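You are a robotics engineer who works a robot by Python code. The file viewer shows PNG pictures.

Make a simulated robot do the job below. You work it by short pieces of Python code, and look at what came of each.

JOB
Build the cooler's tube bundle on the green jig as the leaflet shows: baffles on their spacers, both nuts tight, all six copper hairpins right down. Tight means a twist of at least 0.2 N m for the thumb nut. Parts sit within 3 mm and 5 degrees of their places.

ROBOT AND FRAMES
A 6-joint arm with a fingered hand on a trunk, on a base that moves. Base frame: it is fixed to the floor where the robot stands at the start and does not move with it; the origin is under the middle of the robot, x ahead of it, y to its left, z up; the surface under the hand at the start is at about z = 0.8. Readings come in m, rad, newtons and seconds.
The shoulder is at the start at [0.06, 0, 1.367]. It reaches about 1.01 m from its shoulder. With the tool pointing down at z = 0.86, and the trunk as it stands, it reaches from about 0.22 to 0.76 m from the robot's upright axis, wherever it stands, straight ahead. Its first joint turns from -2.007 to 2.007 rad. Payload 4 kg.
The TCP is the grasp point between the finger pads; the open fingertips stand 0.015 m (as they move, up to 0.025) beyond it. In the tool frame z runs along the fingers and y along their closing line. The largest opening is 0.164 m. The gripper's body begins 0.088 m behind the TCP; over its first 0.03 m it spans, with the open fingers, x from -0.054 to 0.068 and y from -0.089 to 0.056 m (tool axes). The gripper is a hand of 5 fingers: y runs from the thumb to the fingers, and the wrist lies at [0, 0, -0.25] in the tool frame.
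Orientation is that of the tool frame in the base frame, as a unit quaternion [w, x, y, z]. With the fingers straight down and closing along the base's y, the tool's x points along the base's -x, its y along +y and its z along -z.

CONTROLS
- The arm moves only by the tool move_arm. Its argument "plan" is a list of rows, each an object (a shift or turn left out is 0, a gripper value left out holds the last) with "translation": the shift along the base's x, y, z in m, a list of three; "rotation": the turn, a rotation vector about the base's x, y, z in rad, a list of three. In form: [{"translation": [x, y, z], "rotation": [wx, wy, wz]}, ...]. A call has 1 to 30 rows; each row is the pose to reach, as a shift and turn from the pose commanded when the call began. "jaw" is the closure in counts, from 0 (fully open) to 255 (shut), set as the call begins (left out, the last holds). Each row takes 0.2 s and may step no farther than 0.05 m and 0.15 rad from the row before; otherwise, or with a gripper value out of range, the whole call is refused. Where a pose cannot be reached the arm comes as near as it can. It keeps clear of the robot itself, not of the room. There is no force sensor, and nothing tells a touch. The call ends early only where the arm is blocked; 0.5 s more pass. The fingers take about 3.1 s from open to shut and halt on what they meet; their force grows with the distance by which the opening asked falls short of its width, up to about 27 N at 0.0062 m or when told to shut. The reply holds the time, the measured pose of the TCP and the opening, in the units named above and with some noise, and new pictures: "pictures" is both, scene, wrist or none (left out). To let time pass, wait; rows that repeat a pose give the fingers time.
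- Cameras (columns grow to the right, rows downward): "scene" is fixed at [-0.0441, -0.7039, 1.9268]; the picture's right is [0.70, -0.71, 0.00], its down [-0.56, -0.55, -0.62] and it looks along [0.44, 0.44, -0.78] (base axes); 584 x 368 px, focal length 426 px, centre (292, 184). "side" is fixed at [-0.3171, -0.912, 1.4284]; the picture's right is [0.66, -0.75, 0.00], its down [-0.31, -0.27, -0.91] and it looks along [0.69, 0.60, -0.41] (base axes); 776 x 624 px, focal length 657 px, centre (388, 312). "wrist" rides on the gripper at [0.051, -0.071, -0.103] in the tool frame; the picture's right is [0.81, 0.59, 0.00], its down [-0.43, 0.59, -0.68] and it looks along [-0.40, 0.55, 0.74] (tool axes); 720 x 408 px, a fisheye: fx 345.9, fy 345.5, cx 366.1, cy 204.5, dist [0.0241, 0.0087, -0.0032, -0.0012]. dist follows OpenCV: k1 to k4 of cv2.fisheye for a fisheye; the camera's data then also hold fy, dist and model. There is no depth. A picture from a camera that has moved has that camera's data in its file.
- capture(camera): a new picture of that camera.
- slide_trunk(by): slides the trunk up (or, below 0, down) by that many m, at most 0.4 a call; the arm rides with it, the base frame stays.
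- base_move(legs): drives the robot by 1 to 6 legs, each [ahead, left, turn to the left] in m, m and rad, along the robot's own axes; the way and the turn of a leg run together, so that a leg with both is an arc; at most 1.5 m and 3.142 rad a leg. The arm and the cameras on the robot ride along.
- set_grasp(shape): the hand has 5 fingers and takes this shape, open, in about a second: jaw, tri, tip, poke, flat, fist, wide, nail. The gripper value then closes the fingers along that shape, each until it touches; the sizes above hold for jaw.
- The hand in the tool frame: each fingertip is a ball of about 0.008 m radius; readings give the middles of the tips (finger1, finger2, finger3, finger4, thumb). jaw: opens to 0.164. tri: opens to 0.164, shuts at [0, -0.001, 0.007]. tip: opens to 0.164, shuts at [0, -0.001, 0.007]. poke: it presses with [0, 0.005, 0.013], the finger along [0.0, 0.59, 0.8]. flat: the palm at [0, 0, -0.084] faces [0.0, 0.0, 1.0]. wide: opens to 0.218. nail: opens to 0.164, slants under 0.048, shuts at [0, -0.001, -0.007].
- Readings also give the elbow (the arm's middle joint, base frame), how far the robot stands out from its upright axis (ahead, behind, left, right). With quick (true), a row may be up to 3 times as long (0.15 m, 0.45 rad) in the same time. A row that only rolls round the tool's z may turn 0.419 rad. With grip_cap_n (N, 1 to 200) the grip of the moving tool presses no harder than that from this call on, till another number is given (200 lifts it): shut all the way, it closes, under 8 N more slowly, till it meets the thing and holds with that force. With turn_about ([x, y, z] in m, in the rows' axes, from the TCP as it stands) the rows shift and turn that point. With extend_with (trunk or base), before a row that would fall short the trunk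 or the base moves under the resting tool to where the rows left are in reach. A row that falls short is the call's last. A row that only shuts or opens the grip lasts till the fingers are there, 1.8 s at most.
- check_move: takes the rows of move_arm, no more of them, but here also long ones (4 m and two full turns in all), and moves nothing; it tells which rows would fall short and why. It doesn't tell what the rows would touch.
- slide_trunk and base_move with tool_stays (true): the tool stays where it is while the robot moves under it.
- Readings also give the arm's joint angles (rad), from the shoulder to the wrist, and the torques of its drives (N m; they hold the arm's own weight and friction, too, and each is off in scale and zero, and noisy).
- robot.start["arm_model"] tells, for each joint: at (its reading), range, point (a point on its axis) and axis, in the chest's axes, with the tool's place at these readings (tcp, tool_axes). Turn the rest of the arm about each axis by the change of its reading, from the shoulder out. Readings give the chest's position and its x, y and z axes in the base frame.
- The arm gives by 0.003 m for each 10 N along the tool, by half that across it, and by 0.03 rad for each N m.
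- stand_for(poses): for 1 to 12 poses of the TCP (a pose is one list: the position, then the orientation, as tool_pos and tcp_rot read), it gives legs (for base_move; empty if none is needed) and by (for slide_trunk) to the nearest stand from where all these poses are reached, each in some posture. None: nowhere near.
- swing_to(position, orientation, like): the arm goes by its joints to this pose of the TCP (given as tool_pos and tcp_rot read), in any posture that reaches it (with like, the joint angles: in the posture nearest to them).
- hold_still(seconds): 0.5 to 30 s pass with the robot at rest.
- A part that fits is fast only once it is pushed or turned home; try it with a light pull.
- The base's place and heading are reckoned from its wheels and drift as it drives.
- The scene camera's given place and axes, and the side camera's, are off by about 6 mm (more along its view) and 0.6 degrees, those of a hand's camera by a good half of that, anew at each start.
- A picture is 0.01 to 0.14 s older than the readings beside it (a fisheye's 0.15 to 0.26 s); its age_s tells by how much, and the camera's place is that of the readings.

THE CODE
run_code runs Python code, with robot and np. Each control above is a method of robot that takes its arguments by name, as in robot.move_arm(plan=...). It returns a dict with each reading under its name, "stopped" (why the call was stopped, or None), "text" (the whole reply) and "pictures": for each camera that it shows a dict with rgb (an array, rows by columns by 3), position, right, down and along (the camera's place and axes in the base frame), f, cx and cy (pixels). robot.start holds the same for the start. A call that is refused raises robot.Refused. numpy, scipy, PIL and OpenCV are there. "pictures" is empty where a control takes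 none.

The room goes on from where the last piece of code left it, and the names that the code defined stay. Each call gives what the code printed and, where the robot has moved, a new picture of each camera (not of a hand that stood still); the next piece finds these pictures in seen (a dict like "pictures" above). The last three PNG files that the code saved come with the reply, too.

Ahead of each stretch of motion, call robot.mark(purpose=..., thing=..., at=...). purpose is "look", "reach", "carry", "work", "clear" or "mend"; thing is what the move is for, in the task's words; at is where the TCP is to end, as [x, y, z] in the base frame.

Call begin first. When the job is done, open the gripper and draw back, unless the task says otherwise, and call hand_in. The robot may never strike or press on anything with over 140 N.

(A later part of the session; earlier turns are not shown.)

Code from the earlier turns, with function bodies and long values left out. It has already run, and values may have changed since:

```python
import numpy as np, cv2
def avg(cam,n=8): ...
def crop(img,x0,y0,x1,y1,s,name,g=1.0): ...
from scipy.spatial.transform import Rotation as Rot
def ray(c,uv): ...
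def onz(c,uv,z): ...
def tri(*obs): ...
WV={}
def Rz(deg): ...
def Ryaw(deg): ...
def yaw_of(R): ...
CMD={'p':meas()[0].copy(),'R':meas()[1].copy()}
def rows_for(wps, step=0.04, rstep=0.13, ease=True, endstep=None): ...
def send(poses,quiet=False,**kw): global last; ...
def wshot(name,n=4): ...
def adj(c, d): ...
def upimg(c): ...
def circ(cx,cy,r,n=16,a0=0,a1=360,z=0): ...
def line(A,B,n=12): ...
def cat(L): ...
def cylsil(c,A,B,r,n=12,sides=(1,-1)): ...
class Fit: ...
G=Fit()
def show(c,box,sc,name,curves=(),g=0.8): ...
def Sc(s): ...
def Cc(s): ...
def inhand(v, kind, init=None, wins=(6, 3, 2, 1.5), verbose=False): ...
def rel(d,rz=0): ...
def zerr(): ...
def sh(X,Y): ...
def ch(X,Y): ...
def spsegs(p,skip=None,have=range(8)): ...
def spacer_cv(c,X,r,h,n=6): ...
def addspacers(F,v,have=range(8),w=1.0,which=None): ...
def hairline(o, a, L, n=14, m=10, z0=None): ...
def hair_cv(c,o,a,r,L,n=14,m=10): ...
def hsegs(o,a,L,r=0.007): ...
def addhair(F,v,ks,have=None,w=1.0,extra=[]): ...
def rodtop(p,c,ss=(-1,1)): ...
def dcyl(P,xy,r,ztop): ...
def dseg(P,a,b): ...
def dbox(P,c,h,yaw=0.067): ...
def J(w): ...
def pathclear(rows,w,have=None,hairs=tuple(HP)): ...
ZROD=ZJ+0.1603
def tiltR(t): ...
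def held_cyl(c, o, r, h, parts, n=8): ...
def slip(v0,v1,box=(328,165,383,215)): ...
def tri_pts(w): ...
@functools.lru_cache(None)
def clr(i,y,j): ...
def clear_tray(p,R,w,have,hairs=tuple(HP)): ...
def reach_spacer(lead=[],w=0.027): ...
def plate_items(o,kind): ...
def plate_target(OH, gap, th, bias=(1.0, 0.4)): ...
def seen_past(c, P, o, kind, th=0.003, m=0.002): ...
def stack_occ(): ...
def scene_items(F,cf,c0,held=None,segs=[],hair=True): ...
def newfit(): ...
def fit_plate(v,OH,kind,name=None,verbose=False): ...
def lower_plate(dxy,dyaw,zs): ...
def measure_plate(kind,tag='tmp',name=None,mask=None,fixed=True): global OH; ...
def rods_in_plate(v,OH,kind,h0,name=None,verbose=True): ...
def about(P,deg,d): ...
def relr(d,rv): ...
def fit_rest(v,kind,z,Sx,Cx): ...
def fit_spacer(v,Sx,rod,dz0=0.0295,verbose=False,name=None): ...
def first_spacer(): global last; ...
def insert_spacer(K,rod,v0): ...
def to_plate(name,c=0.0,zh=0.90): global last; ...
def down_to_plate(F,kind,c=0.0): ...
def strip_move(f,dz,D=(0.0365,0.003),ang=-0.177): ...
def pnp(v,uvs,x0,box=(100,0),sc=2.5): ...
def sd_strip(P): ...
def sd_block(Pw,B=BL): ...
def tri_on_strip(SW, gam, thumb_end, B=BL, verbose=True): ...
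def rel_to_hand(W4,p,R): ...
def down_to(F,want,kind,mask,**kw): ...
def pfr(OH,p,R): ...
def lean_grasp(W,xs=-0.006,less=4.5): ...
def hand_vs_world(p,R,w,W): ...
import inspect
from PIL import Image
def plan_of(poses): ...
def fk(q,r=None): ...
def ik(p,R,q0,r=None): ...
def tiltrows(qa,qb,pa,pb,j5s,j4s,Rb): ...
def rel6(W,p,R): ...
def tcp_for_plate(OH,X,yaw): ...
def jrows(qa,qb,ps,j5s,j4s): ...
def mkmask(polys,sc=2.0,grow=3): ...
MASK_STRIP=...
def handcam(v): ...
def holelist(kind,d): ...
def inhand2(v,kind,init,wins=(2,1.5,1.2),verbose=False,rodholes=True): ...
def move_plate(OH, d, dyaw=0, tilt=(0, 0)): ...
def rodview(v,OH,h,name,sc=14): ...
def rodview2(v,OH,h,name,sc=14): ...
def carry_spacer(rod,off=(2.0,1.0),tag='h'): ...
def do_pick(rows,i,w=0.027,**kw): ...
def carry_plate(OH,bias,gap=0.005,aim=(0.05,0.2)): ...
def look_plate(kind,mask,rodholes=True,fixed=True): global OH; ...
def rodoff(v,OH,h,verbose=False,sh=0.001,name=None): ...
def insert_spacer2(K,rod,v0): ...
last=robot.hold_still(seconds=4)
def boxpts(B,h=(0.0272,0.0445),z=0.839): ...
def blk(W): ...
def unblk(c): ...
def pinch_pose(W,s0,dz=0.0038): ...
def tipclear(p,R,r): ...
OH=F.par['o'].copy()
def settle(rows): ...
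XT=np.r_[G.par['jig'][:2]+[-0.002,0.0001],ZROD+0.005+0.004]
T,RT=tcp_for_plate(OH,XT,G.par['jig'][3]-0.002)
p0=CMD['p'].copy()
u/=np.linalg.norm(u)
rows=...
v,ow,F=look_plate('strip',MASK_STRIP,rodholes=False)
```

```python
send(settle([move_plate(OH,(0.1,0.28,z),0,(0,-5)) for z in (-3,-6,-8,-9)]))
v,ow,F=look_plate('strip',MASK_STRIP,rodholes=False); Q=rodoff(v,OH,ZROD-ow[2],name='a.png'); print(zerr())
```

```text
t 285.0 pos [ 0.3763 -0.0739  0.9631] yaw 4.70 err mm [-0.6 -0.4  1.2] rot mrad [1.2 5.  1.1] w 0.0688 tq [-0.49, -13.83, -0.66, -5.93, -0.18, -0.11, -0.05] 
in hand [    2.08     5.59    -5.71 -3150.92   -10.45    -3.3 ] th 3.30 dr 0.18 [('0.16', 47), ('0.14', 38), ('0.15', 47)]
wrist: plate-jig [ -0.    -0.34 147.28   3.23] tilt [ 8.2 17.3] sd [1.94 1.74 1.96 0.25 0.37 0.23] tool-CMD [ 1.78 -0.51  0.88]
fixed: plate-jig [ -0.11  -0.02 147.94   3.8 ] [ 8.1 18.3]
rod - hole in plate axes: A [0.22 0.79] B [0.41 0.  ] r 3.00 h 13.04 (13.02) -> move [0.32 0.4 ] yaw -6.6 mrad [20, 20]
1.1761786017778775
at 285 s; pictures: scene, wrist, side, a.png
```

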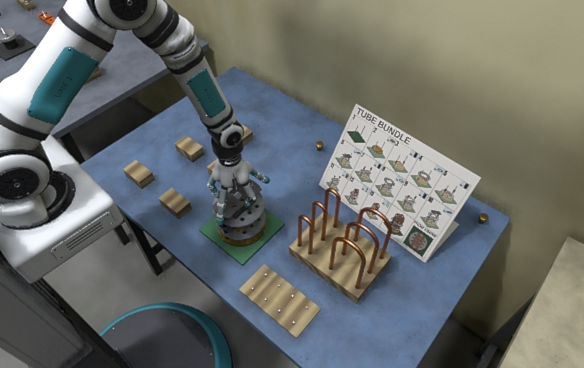

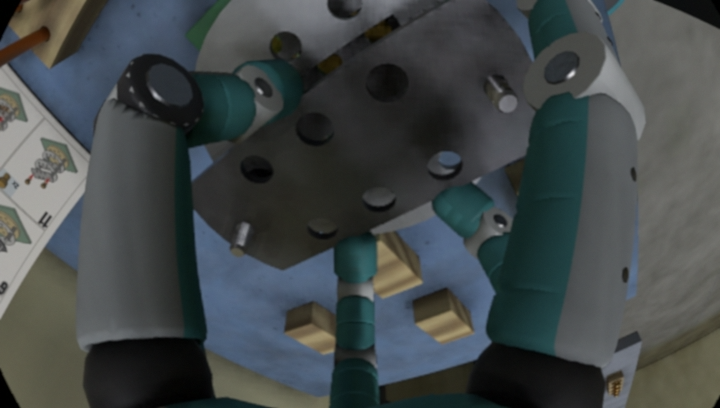

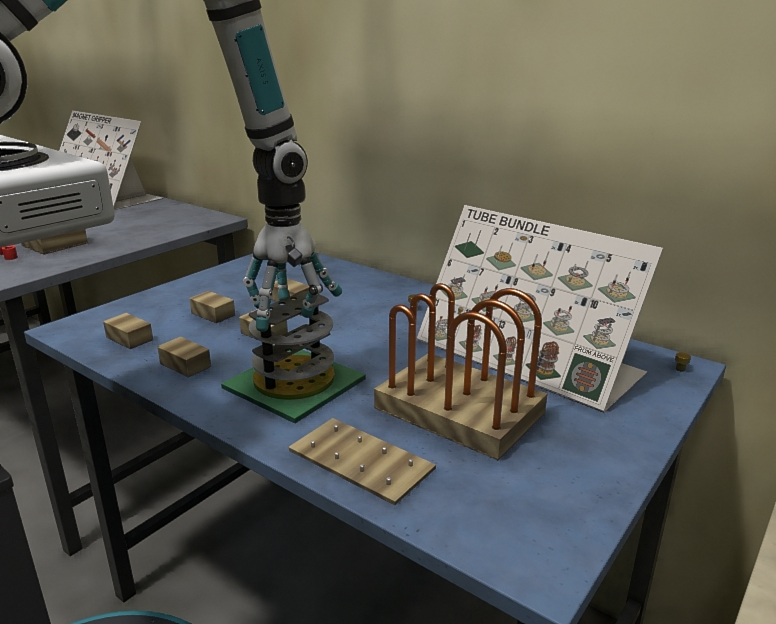

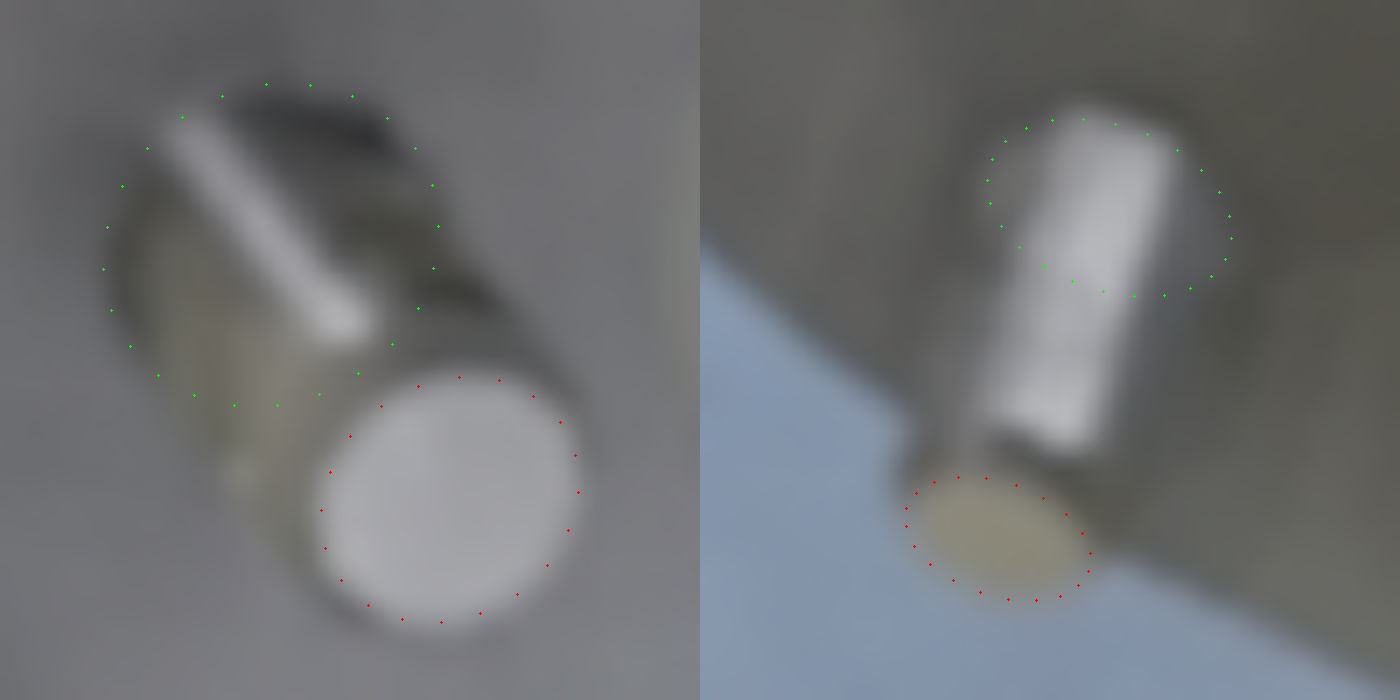

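```python
send(settle([move_plate(OH,d,yw) for d,yw in (((0.1,0.15,0.6),-2),((0.15,0.4,0.5),-3.5),((0.15,0.4,-0.3),-3.5))]))
v,ow,F=look_plate('strip',MASK_STRIP,rodholes=False); Q=rodoff(v,OH,ZROD-ow[2]); print(zerr())
```

```text
t 286.1 pos [ 0.3761 -0.0725  0.9633] yaw 4.70 err mm [-0.9  0.6  1.7] rot mrad [1.2 5.  4.6] w 0.0691 tq [0.08, -13.71, -0.38, -3.93, -0.04, -0.06, -0.03] 
in hand [    2.21     5.92    -5.45 -3148.61    -9.99    -3.37] th 3.23 dr 0.19 [('0.15', 44), ('0.21', 38), ('0.15', 48)]
wrist: plate-jig [  0.38  -0.   147.6    7.97] tilt [ 5.7 15.8] sd [1.78 1.64 1.95 0.26 0.33 0.21] tool-CMD [ 2.07 -0.21  1.22]
fixed: plate-jig [  0.42   0.14 147.97   8.91] [ 6.1 17. ]
rod - hole in plate axes: A [-0.48  0.74] B [-0.28 -0.38] r 3.01 h 12.94 (12.70) -> move [-0.38  0.18] yaw -9.3 mrad [20, 20]
1.6761786017779334
at 286 s; pictures: scene, wrist, side
```

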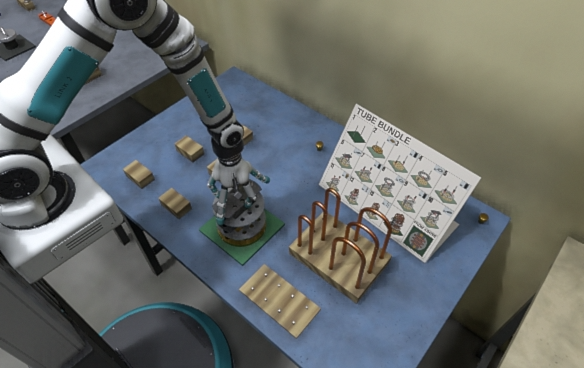

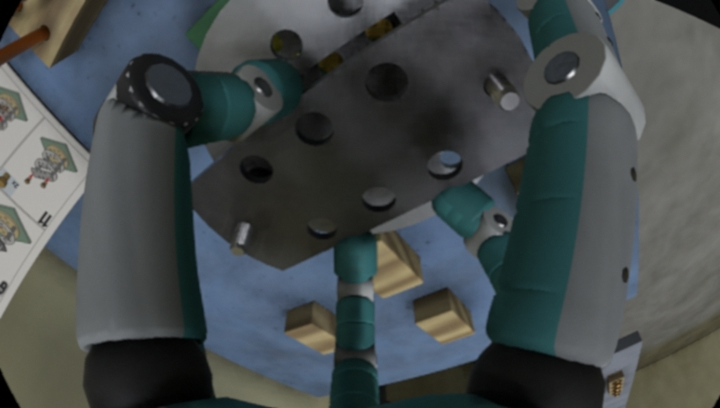

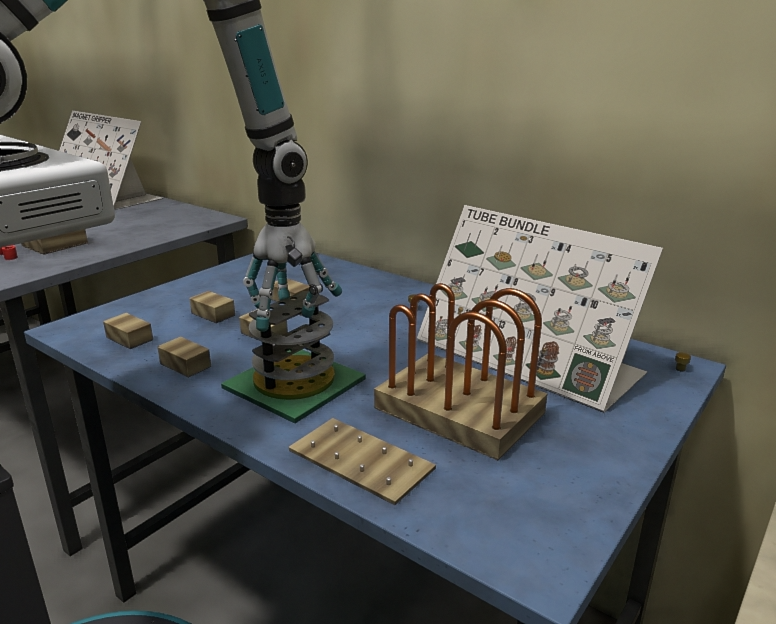

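```python
send(settle([move_plate(OH,d,yw) for d,yw in (((-0.1,0,1.1),-4),((-0.3,0,1.1),-11),((-0.3,0,0.9),-14),((-0.3,0,0),-14))]))
v,ow,F=look_plate('strip',MASK_STRIP,rodholes=False); Q=rodoff(v,OH,ZROD-ow[2]); print(zerr())
```

```text
t 287.4 pos [ 0.3784 -0.0717  0.9615] yaw 3.90 err mm [ 1.6  1.5 -0.1] rot mrad [-0.8  4.9  4.6] w 0.0687 tq [-0.49, -13.16, -0.23, -4.27, -0.09, 0.22, 0.07] 
in hand [    2.07     5.95    -5.6  -3148.72    -8.04    14.56] th 3.34 dr 0.20 [('0.13', 40), ('0.16', 41), ('0.12', 48)]
wrist: plate-jig [  0.3    0.05 146.38  -6.83] tilt [3.9 1. ] sd [1.84 1.59 1.83 0.26 0.34 0.2 ] tool-CMD [ 2.18 -0.13  0.13]
fixed: plate-jig [ -0.08  -0.34 147.04  -5.45] [3.4 1.9]
rod - hole in plate axes: A [-0.27 -0.38] B [-0.07  0.48] r 2.99 h 14.12 (13.92) -> move [-0.17  0.05] yaw 7.2 mrad [20, 19]
-0.12382139822209037
at 287 s; pictures: scene, wrist, side
```

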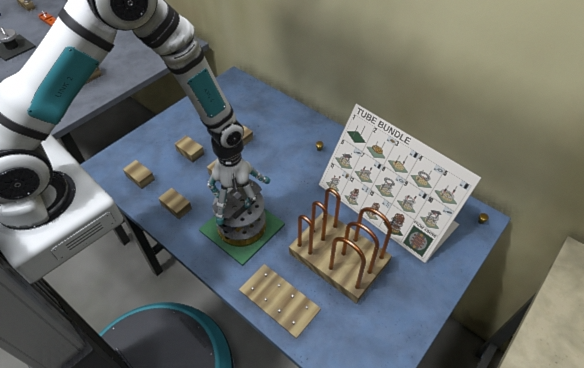

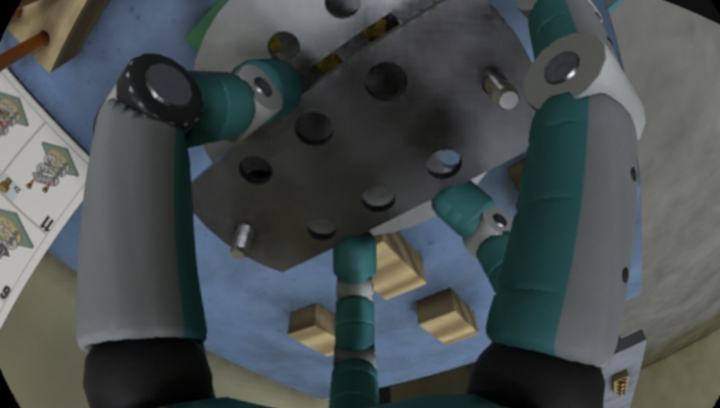

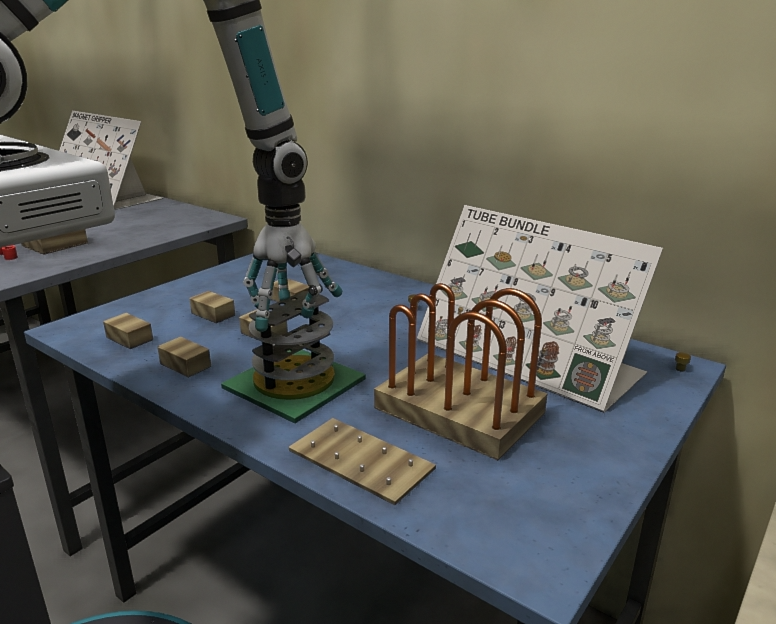

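```python
Sx=avg('side',24); Cx=avg('scene',24); SC0=(Sx,Cx)
def tile(ims,name): 
    h=max(i.shape[0] for i in ims); Image.fromarray(np.hstack([np.pad(i,((0,h-i.shape[0]),(0,0),(0,0))) for i in ims])).save(name)
tile([show(Sx,(665,342,701,378),16,None,[],0.6),show(Cx,(470,205,496,231),22,None,[],0.6),show(Cx,(307,133,333,159),22,None,[],0.6)],'a.png')
print(list(WV))
tile([show(WV['ring2a'],(605,210,665,270),10,None,[],0.6),show(WV['ring2b'],(628,253,688,313),10,None,[],0.6),show(WV['lean'],(0,70,60,130),10,None,[],0.6)],'b.png')
crop(Cx['rgbf'],0,60,260,368,4,'c.png',0.6)
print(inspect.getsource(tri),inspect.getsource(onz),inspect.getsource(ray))
```

```text
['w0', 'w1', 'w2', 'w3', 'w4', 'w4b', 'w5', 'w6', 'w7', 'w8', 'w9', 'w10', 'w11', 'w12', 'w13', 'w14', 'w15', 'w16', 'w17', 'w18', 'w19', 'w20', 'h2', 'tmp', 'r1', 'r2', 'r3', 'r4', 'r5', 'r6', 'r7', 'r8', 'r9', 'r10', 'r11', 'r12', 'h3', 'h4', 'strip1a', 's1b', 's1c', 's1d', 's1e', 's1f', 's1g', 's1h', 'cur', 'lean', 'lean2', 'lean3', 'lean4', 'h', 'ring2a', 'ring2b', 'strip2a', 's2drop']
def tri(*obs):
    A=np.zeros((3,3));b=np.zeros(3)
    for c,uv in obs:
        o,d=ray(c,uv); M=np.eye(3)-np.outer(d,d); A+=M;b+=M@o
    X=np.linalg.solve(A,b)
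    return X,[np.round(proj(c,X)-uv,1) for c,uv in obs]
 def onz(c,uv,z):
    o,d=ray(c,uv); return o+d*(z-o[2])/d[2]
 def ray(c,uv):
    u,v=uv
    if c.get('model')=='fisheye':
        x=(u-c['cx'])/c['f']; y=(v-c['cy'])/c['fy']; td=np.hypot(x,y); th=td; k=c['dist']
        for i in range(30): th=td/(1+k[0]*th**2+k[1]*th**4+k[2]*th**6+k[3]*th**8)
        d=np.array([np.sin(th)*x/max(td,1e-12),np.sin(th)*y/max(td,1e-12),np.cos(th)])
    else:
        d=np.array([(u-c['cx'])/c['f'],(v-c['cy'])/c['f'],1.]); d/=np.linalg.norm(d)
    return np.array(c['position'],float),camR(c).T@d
at 287 s; pictures: a.png, b.png, c.png
```

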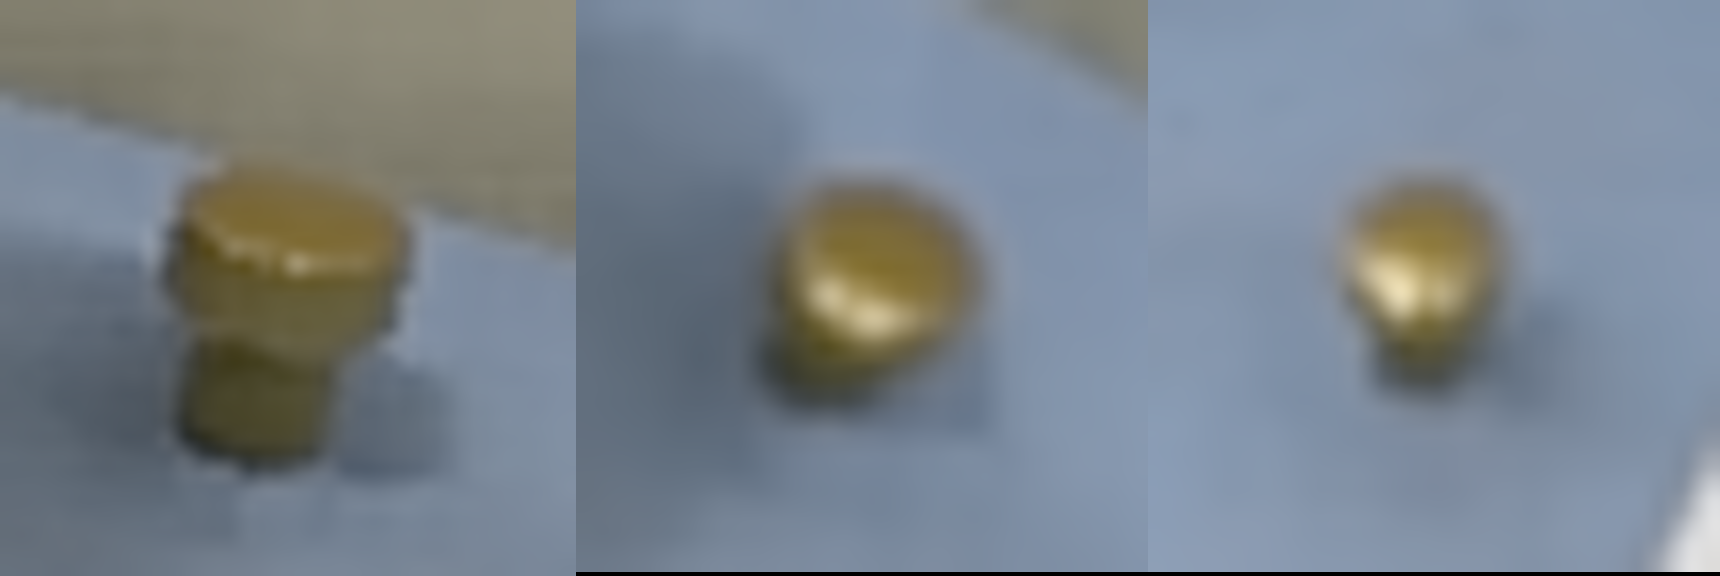

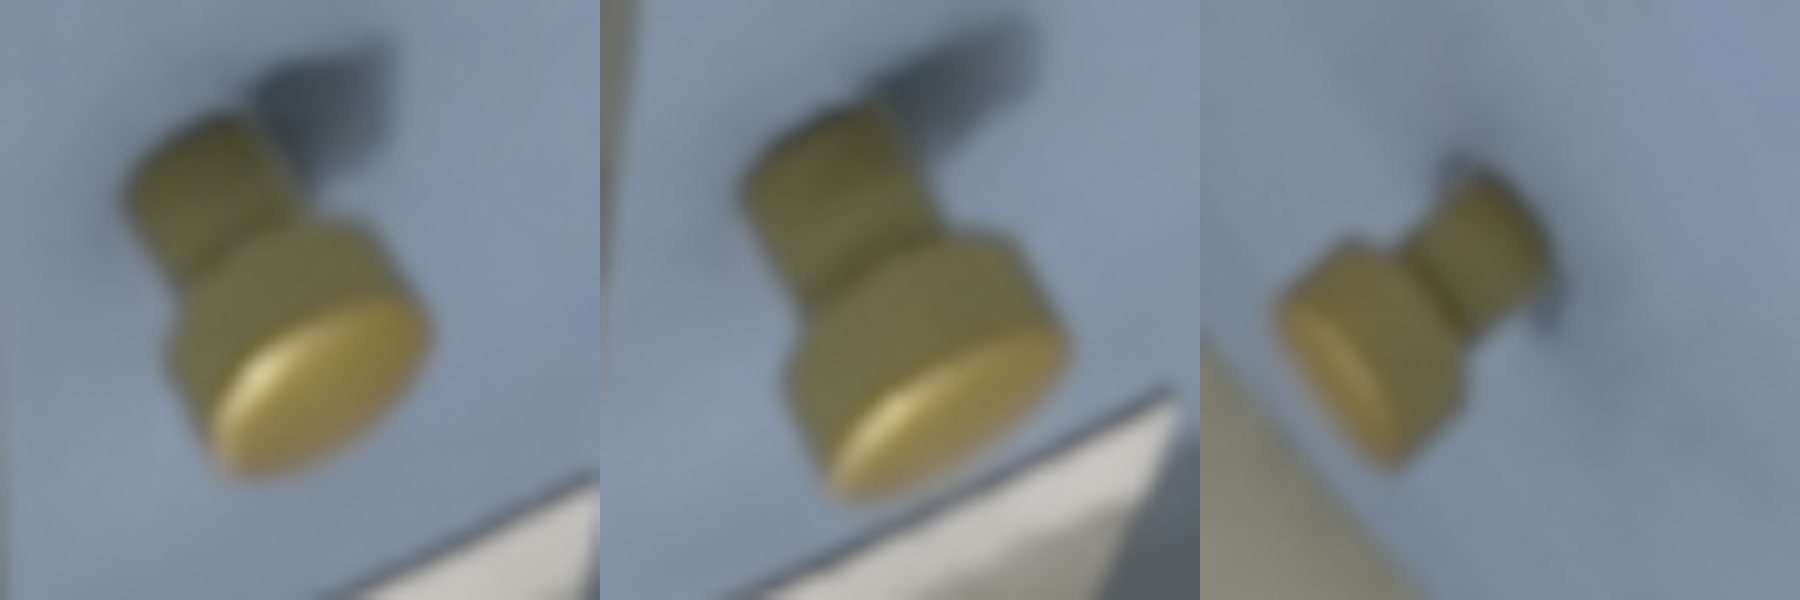

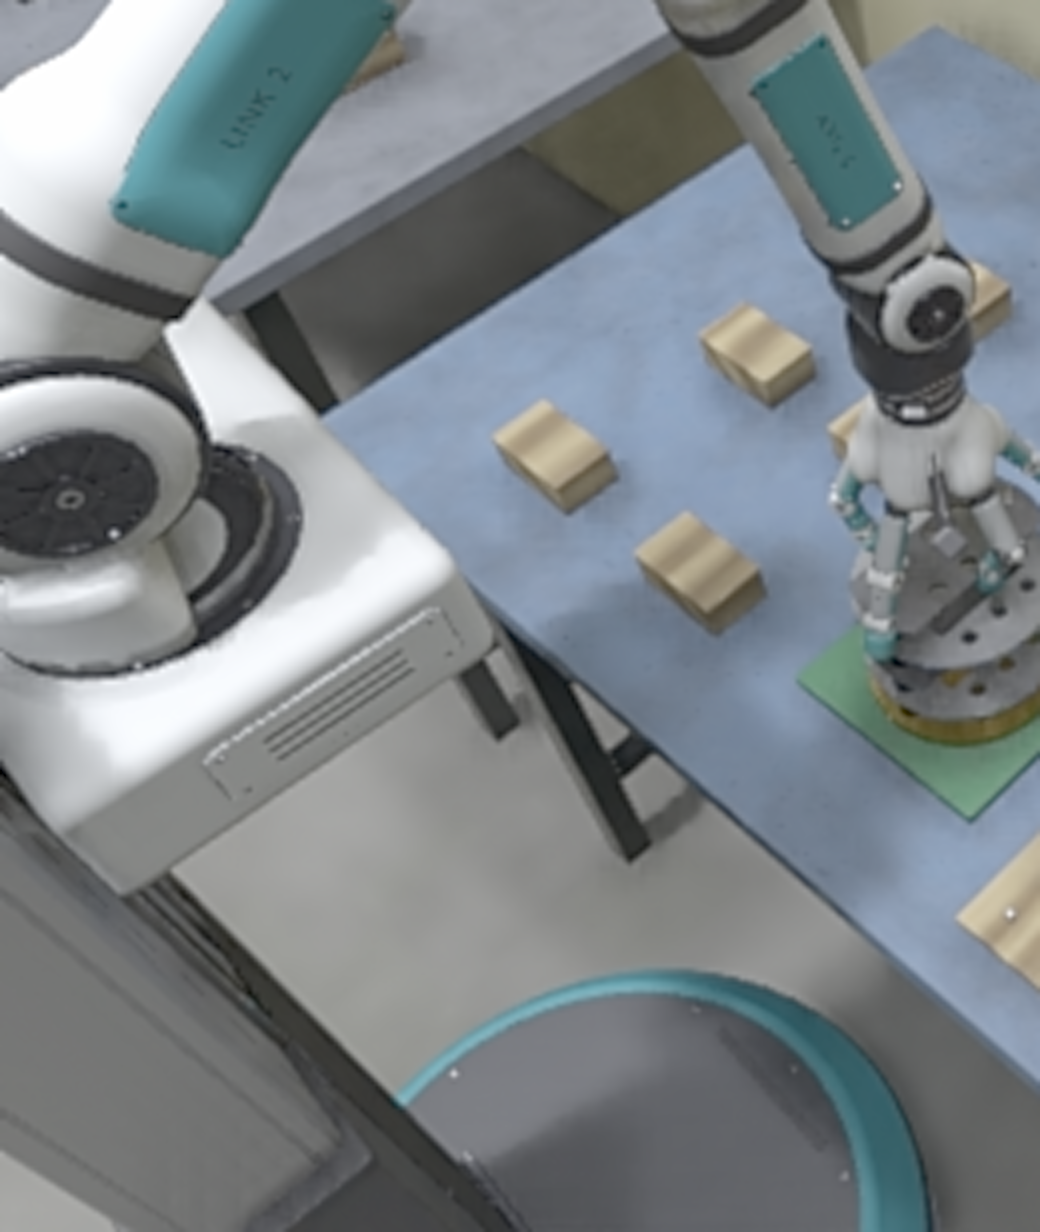

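```python
cS=Sc(Sx); cC=Cc(Cx); upimg(Sx); upimg(Cx); cS=Sc(Sx); cC=Cc(Cx)
def Wc_(v): upimg(v); return adj(v,G.par['W'])
n1=tri((cC,(307+(1425-1148)/22-.5,133+250/22-.5)),(Wc_(WV['ring2a']),(605+32.2,210+39)),(Wc_(WV['ring2b']),(628+35.2,253+41.5)),(Wc_(WV['lean']),(13.8,70+38.2))); print(n1)
n2=tri((cC,(470+(885-576)/22-.5,205+255/22-.5)),(cS,(665+295/16-.5,342+218/16-.5))); print(n2)
def nut_cv(c,o,D,parts='tsb',n=8):
    # o: bottom centre, tilt ; D: head r, shank r, height, head thickness
    R=tiltR(o[3:5]); cl=R.T@(c['position']-o[:3]); az=np.degrees(np.arctan2(-cl[1],-cl[0])); c2={'position':cl}; rh,rs,H,hh=D; L=[]
    el=np.arctan2(cl[2]-H,np.hypot(cl[0],cl[1]))
    if 't' in parts: L+=[circ(0,0,rh,2*n,az-80,az+80,H),cylsil(c2,[0,0,H-hh+0.001],[0,0,H-0.001],rh,n//2)]
    if 'u' in parts: L+=[circ(0,0,rh,2*n,az+100,az+260,H-hh)]
    if 'U' in parts: L+=[circ(0,0,rh,n//2,az+95,az+130,H-hh),circ(0,0,rh,n//2,az+230,az+265,H-hh)]
    if 'n' in parts: L+=[circ(0,0,rh,2*n,az+100,az+260,H)]
    if 's' in parts:
        zt=H-hh-np.sqrt(rh**2-rs**2)*np.tan(max(el,0))-0.001
        if zt>0.003: L.append(cylsil(c2,[0,0,0.001],[0,0,zt],rs,n//2))
    if 'b' in parts: L.append(circ(0,0,rs,n,az+110,az+250,0))
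    a,b=cat(L); return a@R.T+o[:3],b@R.T+o[:3]
F=Fit(); F.add('D',[0.015,0.0095,0.03,0.012],0.002); F.add('n1',np.r_[n1[0][:2],0.8],[.01,.01,.001]); F.add('n2',np.r_[n2[0][:2],0.8],[.01,.01,.001]); CF={}
for k in ('ring2a','ring2b','lean'):
    WV[k]['mask']=None; F.add('d'+k,np.zeros(6),[.003]*3+[.0012]*3); CF[k]=(lambda k:lambda p:adj(adj(WV[k],p['d'+k]),G.par['W']))(k); F.item(k,CF[k],lambda p,c:nut_cv(c,np.r_[p['n1'],0,0],p['D'],'tUsb'))
CF['S']=lambda p:cS; CF['C']=lambda p:cC
F.item('S2',CF['S'],lambda p,c:nut_cv(c,np.r_[p['n2'],0,0],p['D'],'tUsb'))
for k in ('n1','n2'): F.item('C'+k,CF['C'],lambda p,c,k=k:nut_cv(c,np.r_[p[k],0,0],p['D'],'tUsb'),0.7)
F.solve((3,2,1.5,1.2),thr=4); NUT={k:F.par[k].copy() for k in ('n1','n2')}; ND=F.par['D'].copy()
tile([show(CF[k](F.par),b,10,None,[nut_cv(CF[k](F.par),np.r_[NUT['n1'],0,0],ND,'tUsb')[0]],0.6) for k,b in (('ring2a',(605,210,665,270)),('ring2b',(628,253,688,313)))]+[show(cS,(665,342,701,378),16,None,[nut_cv(cS,np.r_[NUT['n2'],0,0],ND,'tUsb')[0]],0.6)],'a.png')
crop(Sx['rgbf'],0,80,330,624,2.2,'b.png',0.55)
```

```text
(array([ 0.7958, -0.0254,  0.8296]), [array([ 0.2, -0.2]), array([-0.1,  0.7]), array([-1.3, -1. ]), array([-0.1,  0.6])])
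(array([ 0.915 , -0.602 ,  0.8306]), [array([0.2, 0. ]), array([-0.3,  0. ])])
ring2a:48/48,0.08 ring2b:48/48,0.12 lean:48/48,0.11 S2:48/48,0.10 Cn1:44/48,0.17 Cn2:42/48,0.14
D [13.38  8.58 30.31 10.84] +- [0.08 0.1  0.16 0.21]
n1 [796.76 -26.66 799.55] +- [0.68 0.6  0.65]
n2 [ 914.76 -603.67  799.5 ] +- [0.94 0.26 0.52]
dring2a [-1.03  0.53  0.48  0.4   0.49 -0.05] +- [2.61 2.23 2.69 0.96 0.94 0.98]
dring2b [ 0.4  -0.96 -0.88  0.07 -0.34  0.46] +- [2.66 2.3  2.67 0.96 0.94 0.95]
dlean [ 0.29 -1.32 -0.26 -0.17  0.06 -0.44] +- [2.62 2.14 2.3  1.06 0.96 1.03]
at 287 s; pictures: a.png, b.png
```

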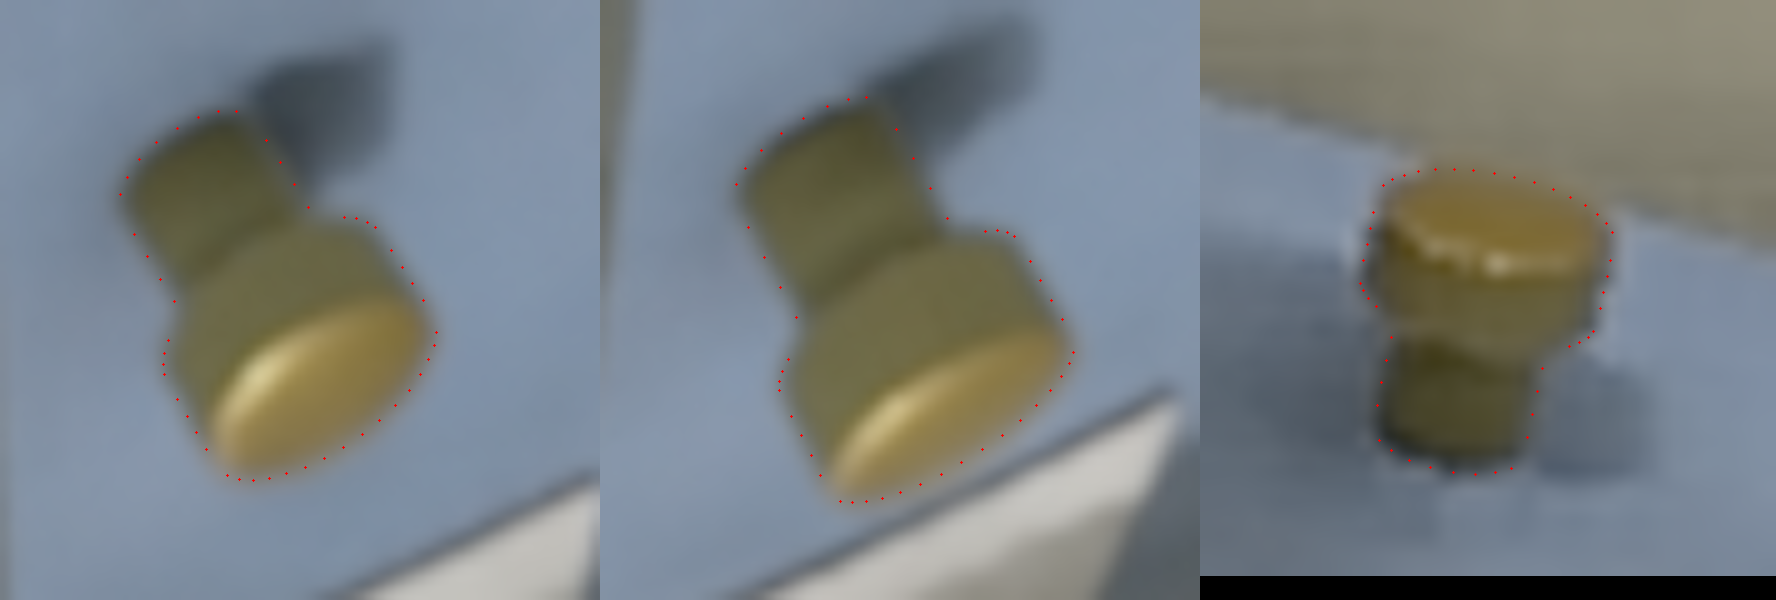

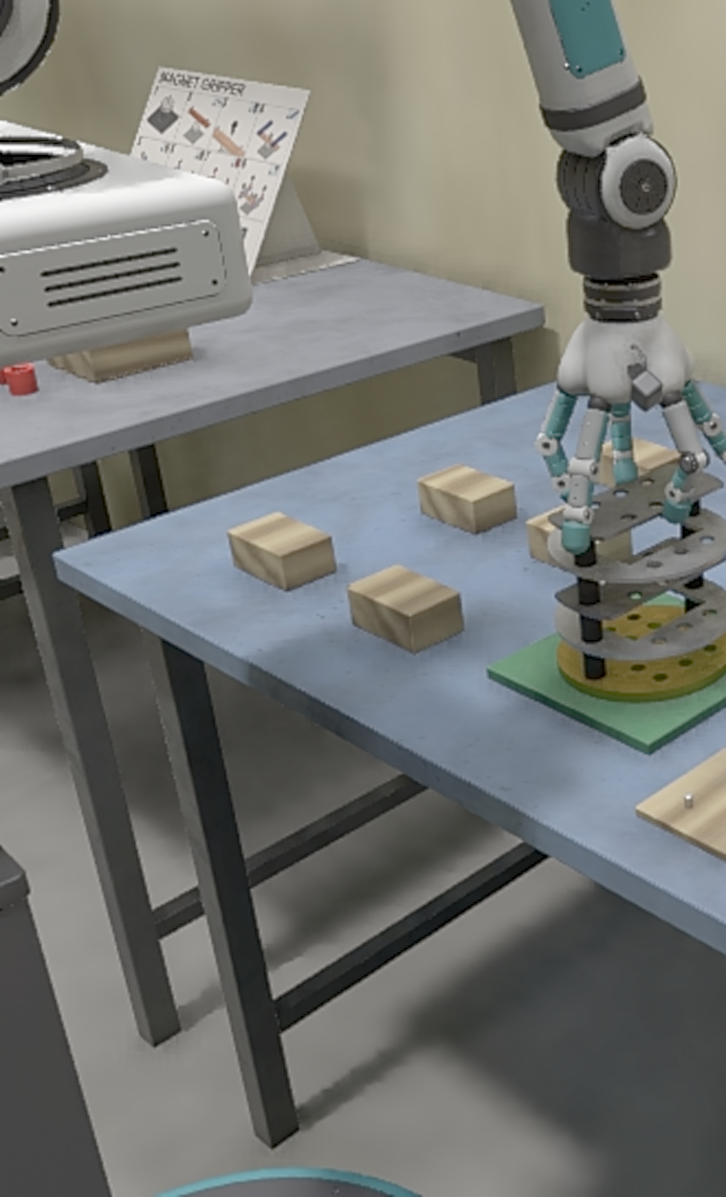

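```python
print('chest front right bottom',tri((cC,(123,220)),(cS,(113.6,220))))
print('chest front right top',tri((cC,(112,201)),(cS,(105,168))))
print('column corner',tri((cC,(93,350)),(cS,(12.7,480))))
print('left front foot',tri((cC,(158,275.5)),(cS,(126.4,600.5))))
print('table LF corner',onz(cS,(26,331),0.8),'RB corner',onz(cS,(725,366),0.8),onz(cC,(510,218),0.8),'front pts',onz(cS,(200,438),0.8),onz(cS,(460,598),0.8),'right pts',onz(cS,(575,620),0.8),onz(cC,(418,366),0.8),'back',onz(cC,(235,67),0.8))
print('bar',onz(cS,(128,538),0.17),onz(cS,(245,465),0.17))
def quat(R): q=Rot.from_matrix(R).as_quat(); return [float(q[3]),*map(float,q[:3])]
for k in NUT:
    for y in (-86,):
        r=robot.stand_for(poses=[[float(NUT[k][0]),float(NUT[k][1]),z]+quat(Ryaw(y)) for z in (0.832,0.95)]); print(k,r['text'] if isinstance(r,dict) and 'text' in r else r)
crop(Sx['rgbf'],480,330,776,624,3.5,'a.png',0.55); crop(Cx['rgbf'],380,150,584,368,5,'b.png',0.55)
```

```text
chest front right bottom (array([ 0.0736, -0.1019,  1.1853]), [array([ 0., -0.]), array([-0.1, -0. ])])
chest front right top (array([ 0.0729, -0.1031,  1.2529]), [array([ 0.3, -0. ]), array([-0.5, -0.1])])
column corner (array([-0.1287, -0.1467,  0.9125]), [array([ 0.5, -0.1]), array([-1., -0.])])
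left front foot (array([0.1983, 0.455 , 0.0031]), [array([ 0.2, -0. ]), array([-0.4,  0. ])])
table LF corner [0.1393 0.5261 0.8   ] RB corner [ 0.987  -0.6651  0.8   ] [ 0.9933 -0.6627  0.8   ] front pts [ 0.1579 -0.0965  0.8   ] [ 0.1729 -0.6028  0.8   ] right pts [ 0.2341 -0.7195  0.8   ] [ 0.4088 -0.7059  0.8   ] back [0.9119 0.5706 0.8   ]
bar [0.2462 0.4801 0.17  ] [0.6431 0.499  0.17  ]
n1 legs: [[0.225, 0.075, 0.0]]
by: -0.2
n2 legs: None
by: None
at 287 s; pictures: scene, wrist, side, a.png, b.png
```

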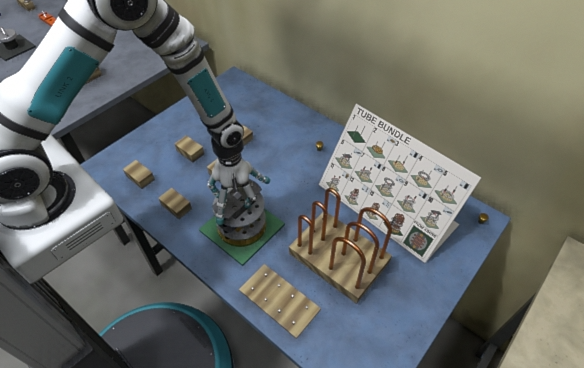

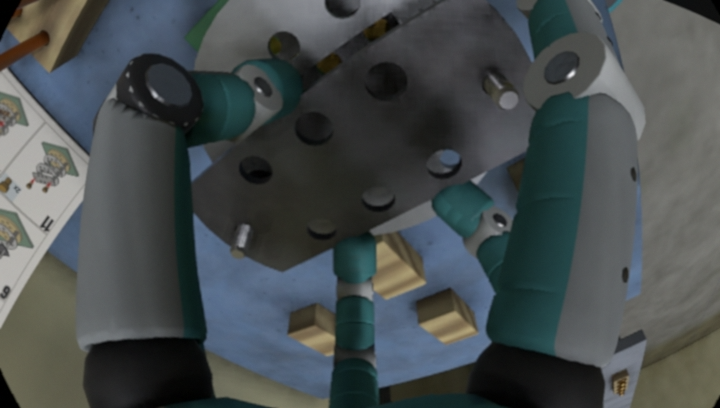

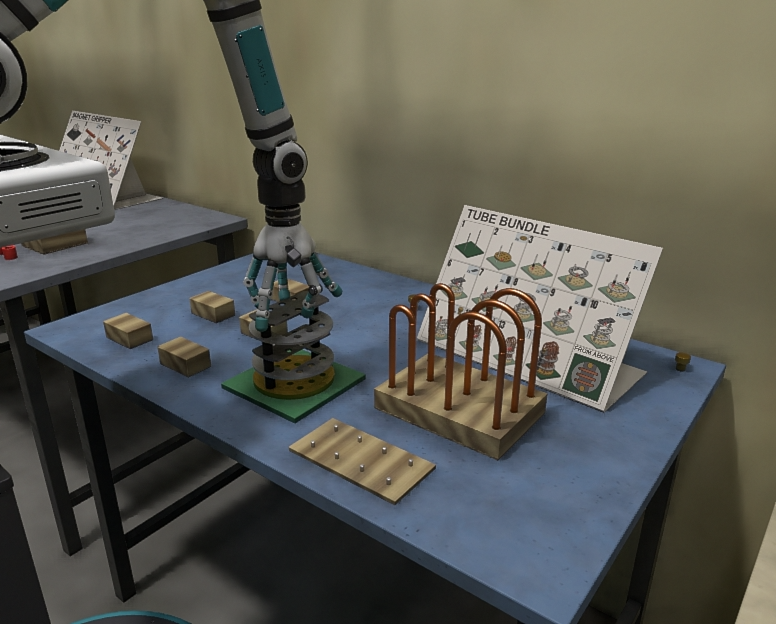

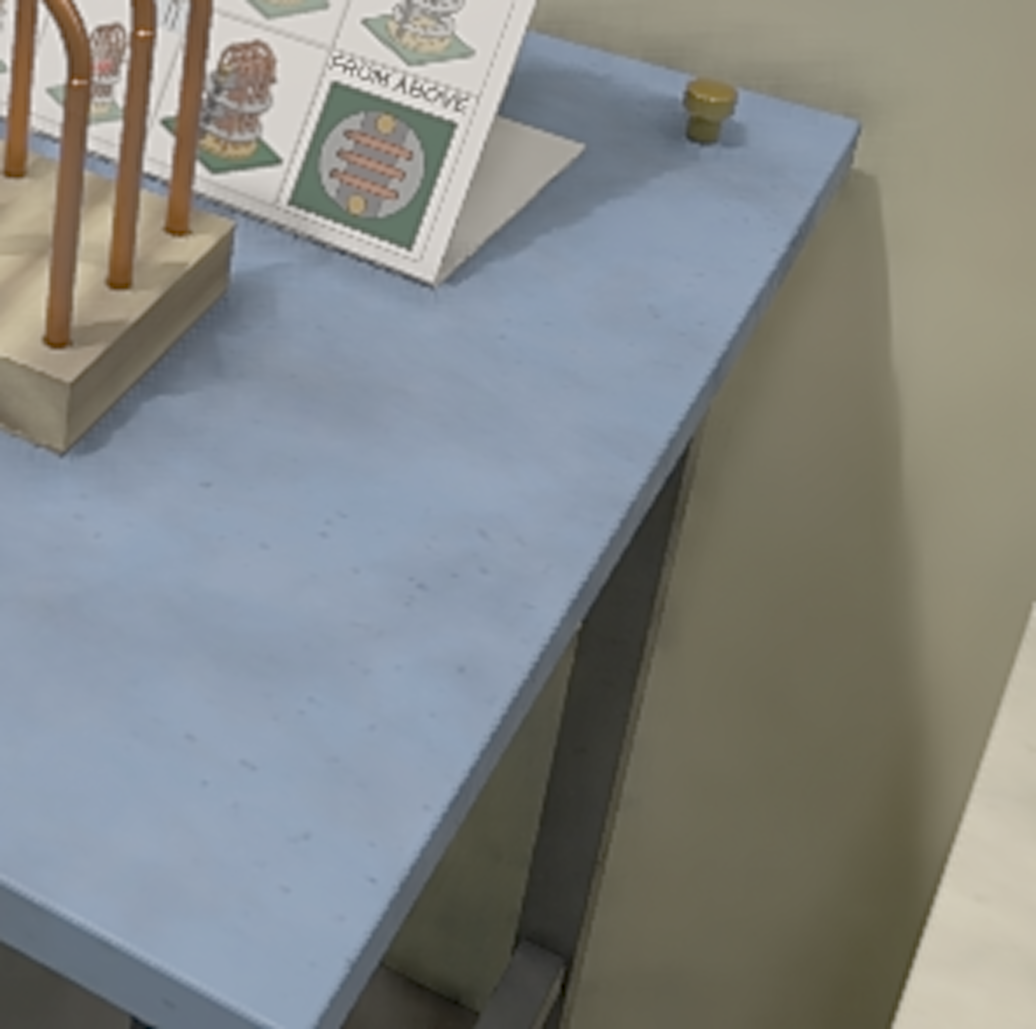

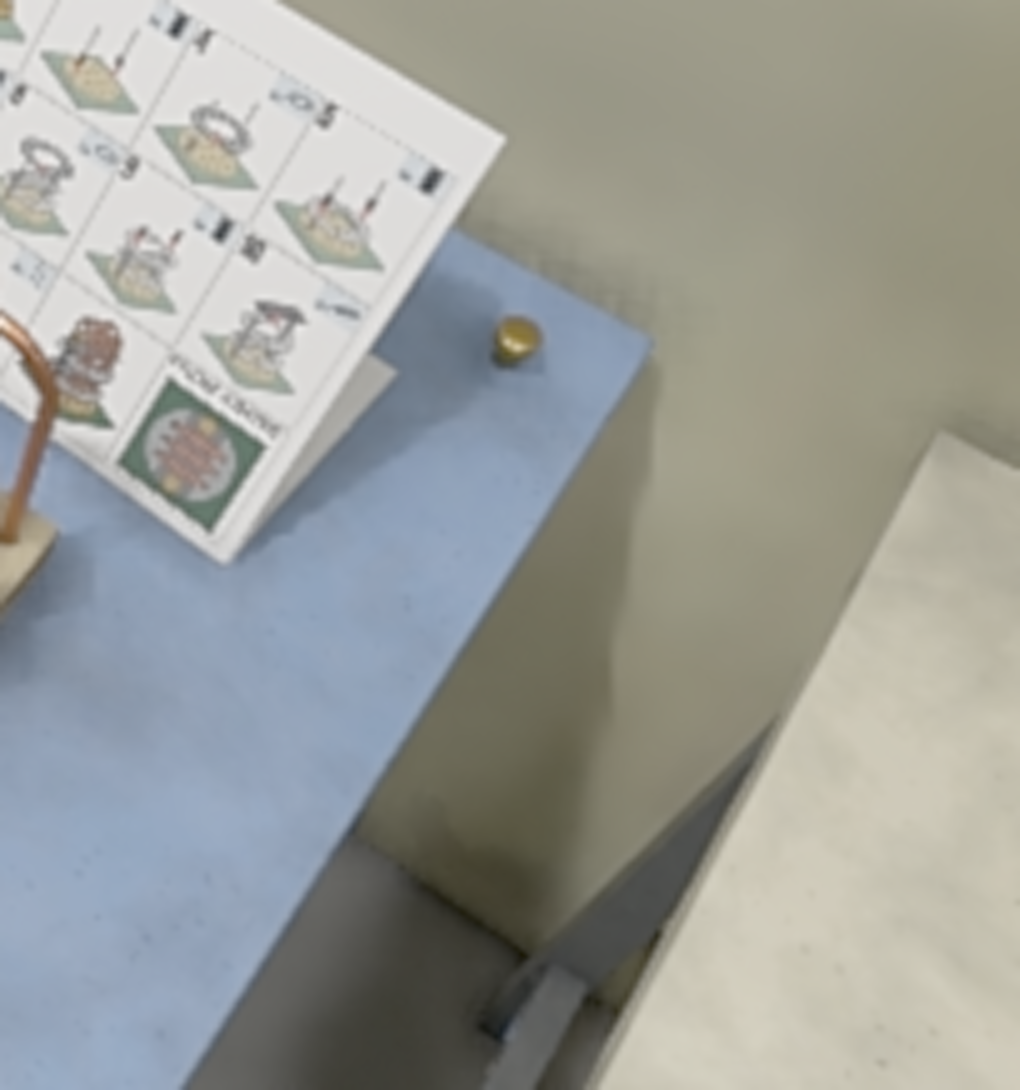

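```python
# leaflet corners
LF={}
for nm,us,uc in (('TR',(662.5,247.3),(480.6,177.3)),('TL',(464.5,205),(356,103.5)),('BR',(604,411),(425.5,262.3)),('footR',(647,372),(459,224.3))):
    LF[nm],e=tri((cS,us),(cC,uc)); print(nm,np.round(LF[nm],4),e)
# table edges
Tb=Fit(); Tb.add('t',[0.18,0.0,0.067,-0.73,0.79],[.03,1e-6,.02,.03,.03])
def tedges(p,c,which):
    x0,_,a,yr,D=p['t']; R=Rot.from_euler('z',a).as_matrix(); f=lambda u,v:R@[u,v,0]+[0,0,0.8]
    return {'front':line(f(x0,-0.7),f(x0,0.45),40),'right':line(f(x0+0.05,yr),f(x0+D-0.05,yr),30),'back':line(f(x0+D,yr+0.02),f(x0+D,yr+0.12),8)}[which]
for w in ('front','right','back'): Tb.item('S'+w,CF['S'],lambda p,c,w=w:tedges(p,c,w))
for w in ('right','back'): Tb.item('C'+w,CF['C'],lambda p,c,w=w:tedges(p,c,w))
Tb.par['t']=np.array([0.172,0,0.067,-0.731,0.77]); Tb.solve((6,4,3,2,1.5),thr=3)
Tb.draw(CF['S'],(0,250,776,624),2,'a.png',0.7); Tb.draw(CF['C'],(60,40,584,368),3,'b.png',0.7)
```

```text
TR [ 0.8165 -0.5578  1.0651] [array([-0.2,  0. ]), array([0.1, 0. ])]
TL [ 0.8219 -0.1375  1.0639] [array([0., 0.]), array([-0., -0.])]
BR [ 0.6704 -0.5571  0.8014] [array([0.4, 0. ]), array([-0.2, -0.1])]
footR [ 0.8589 -0.5589  0.8006] [array([0., 0.]), array([-0., -0.])]
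Sfront:40/40,0.15 Sright:30/30,0.13 Sback:8/8,0.32 Cright:24/30,0.09 Cback:8/8,0.14
t [ 168.04    0.     66.8  -730.48  780.06] +- [0.18 0.   0.35 0.21 0.62]
at 287 s; pictures: a.png, b.png
```

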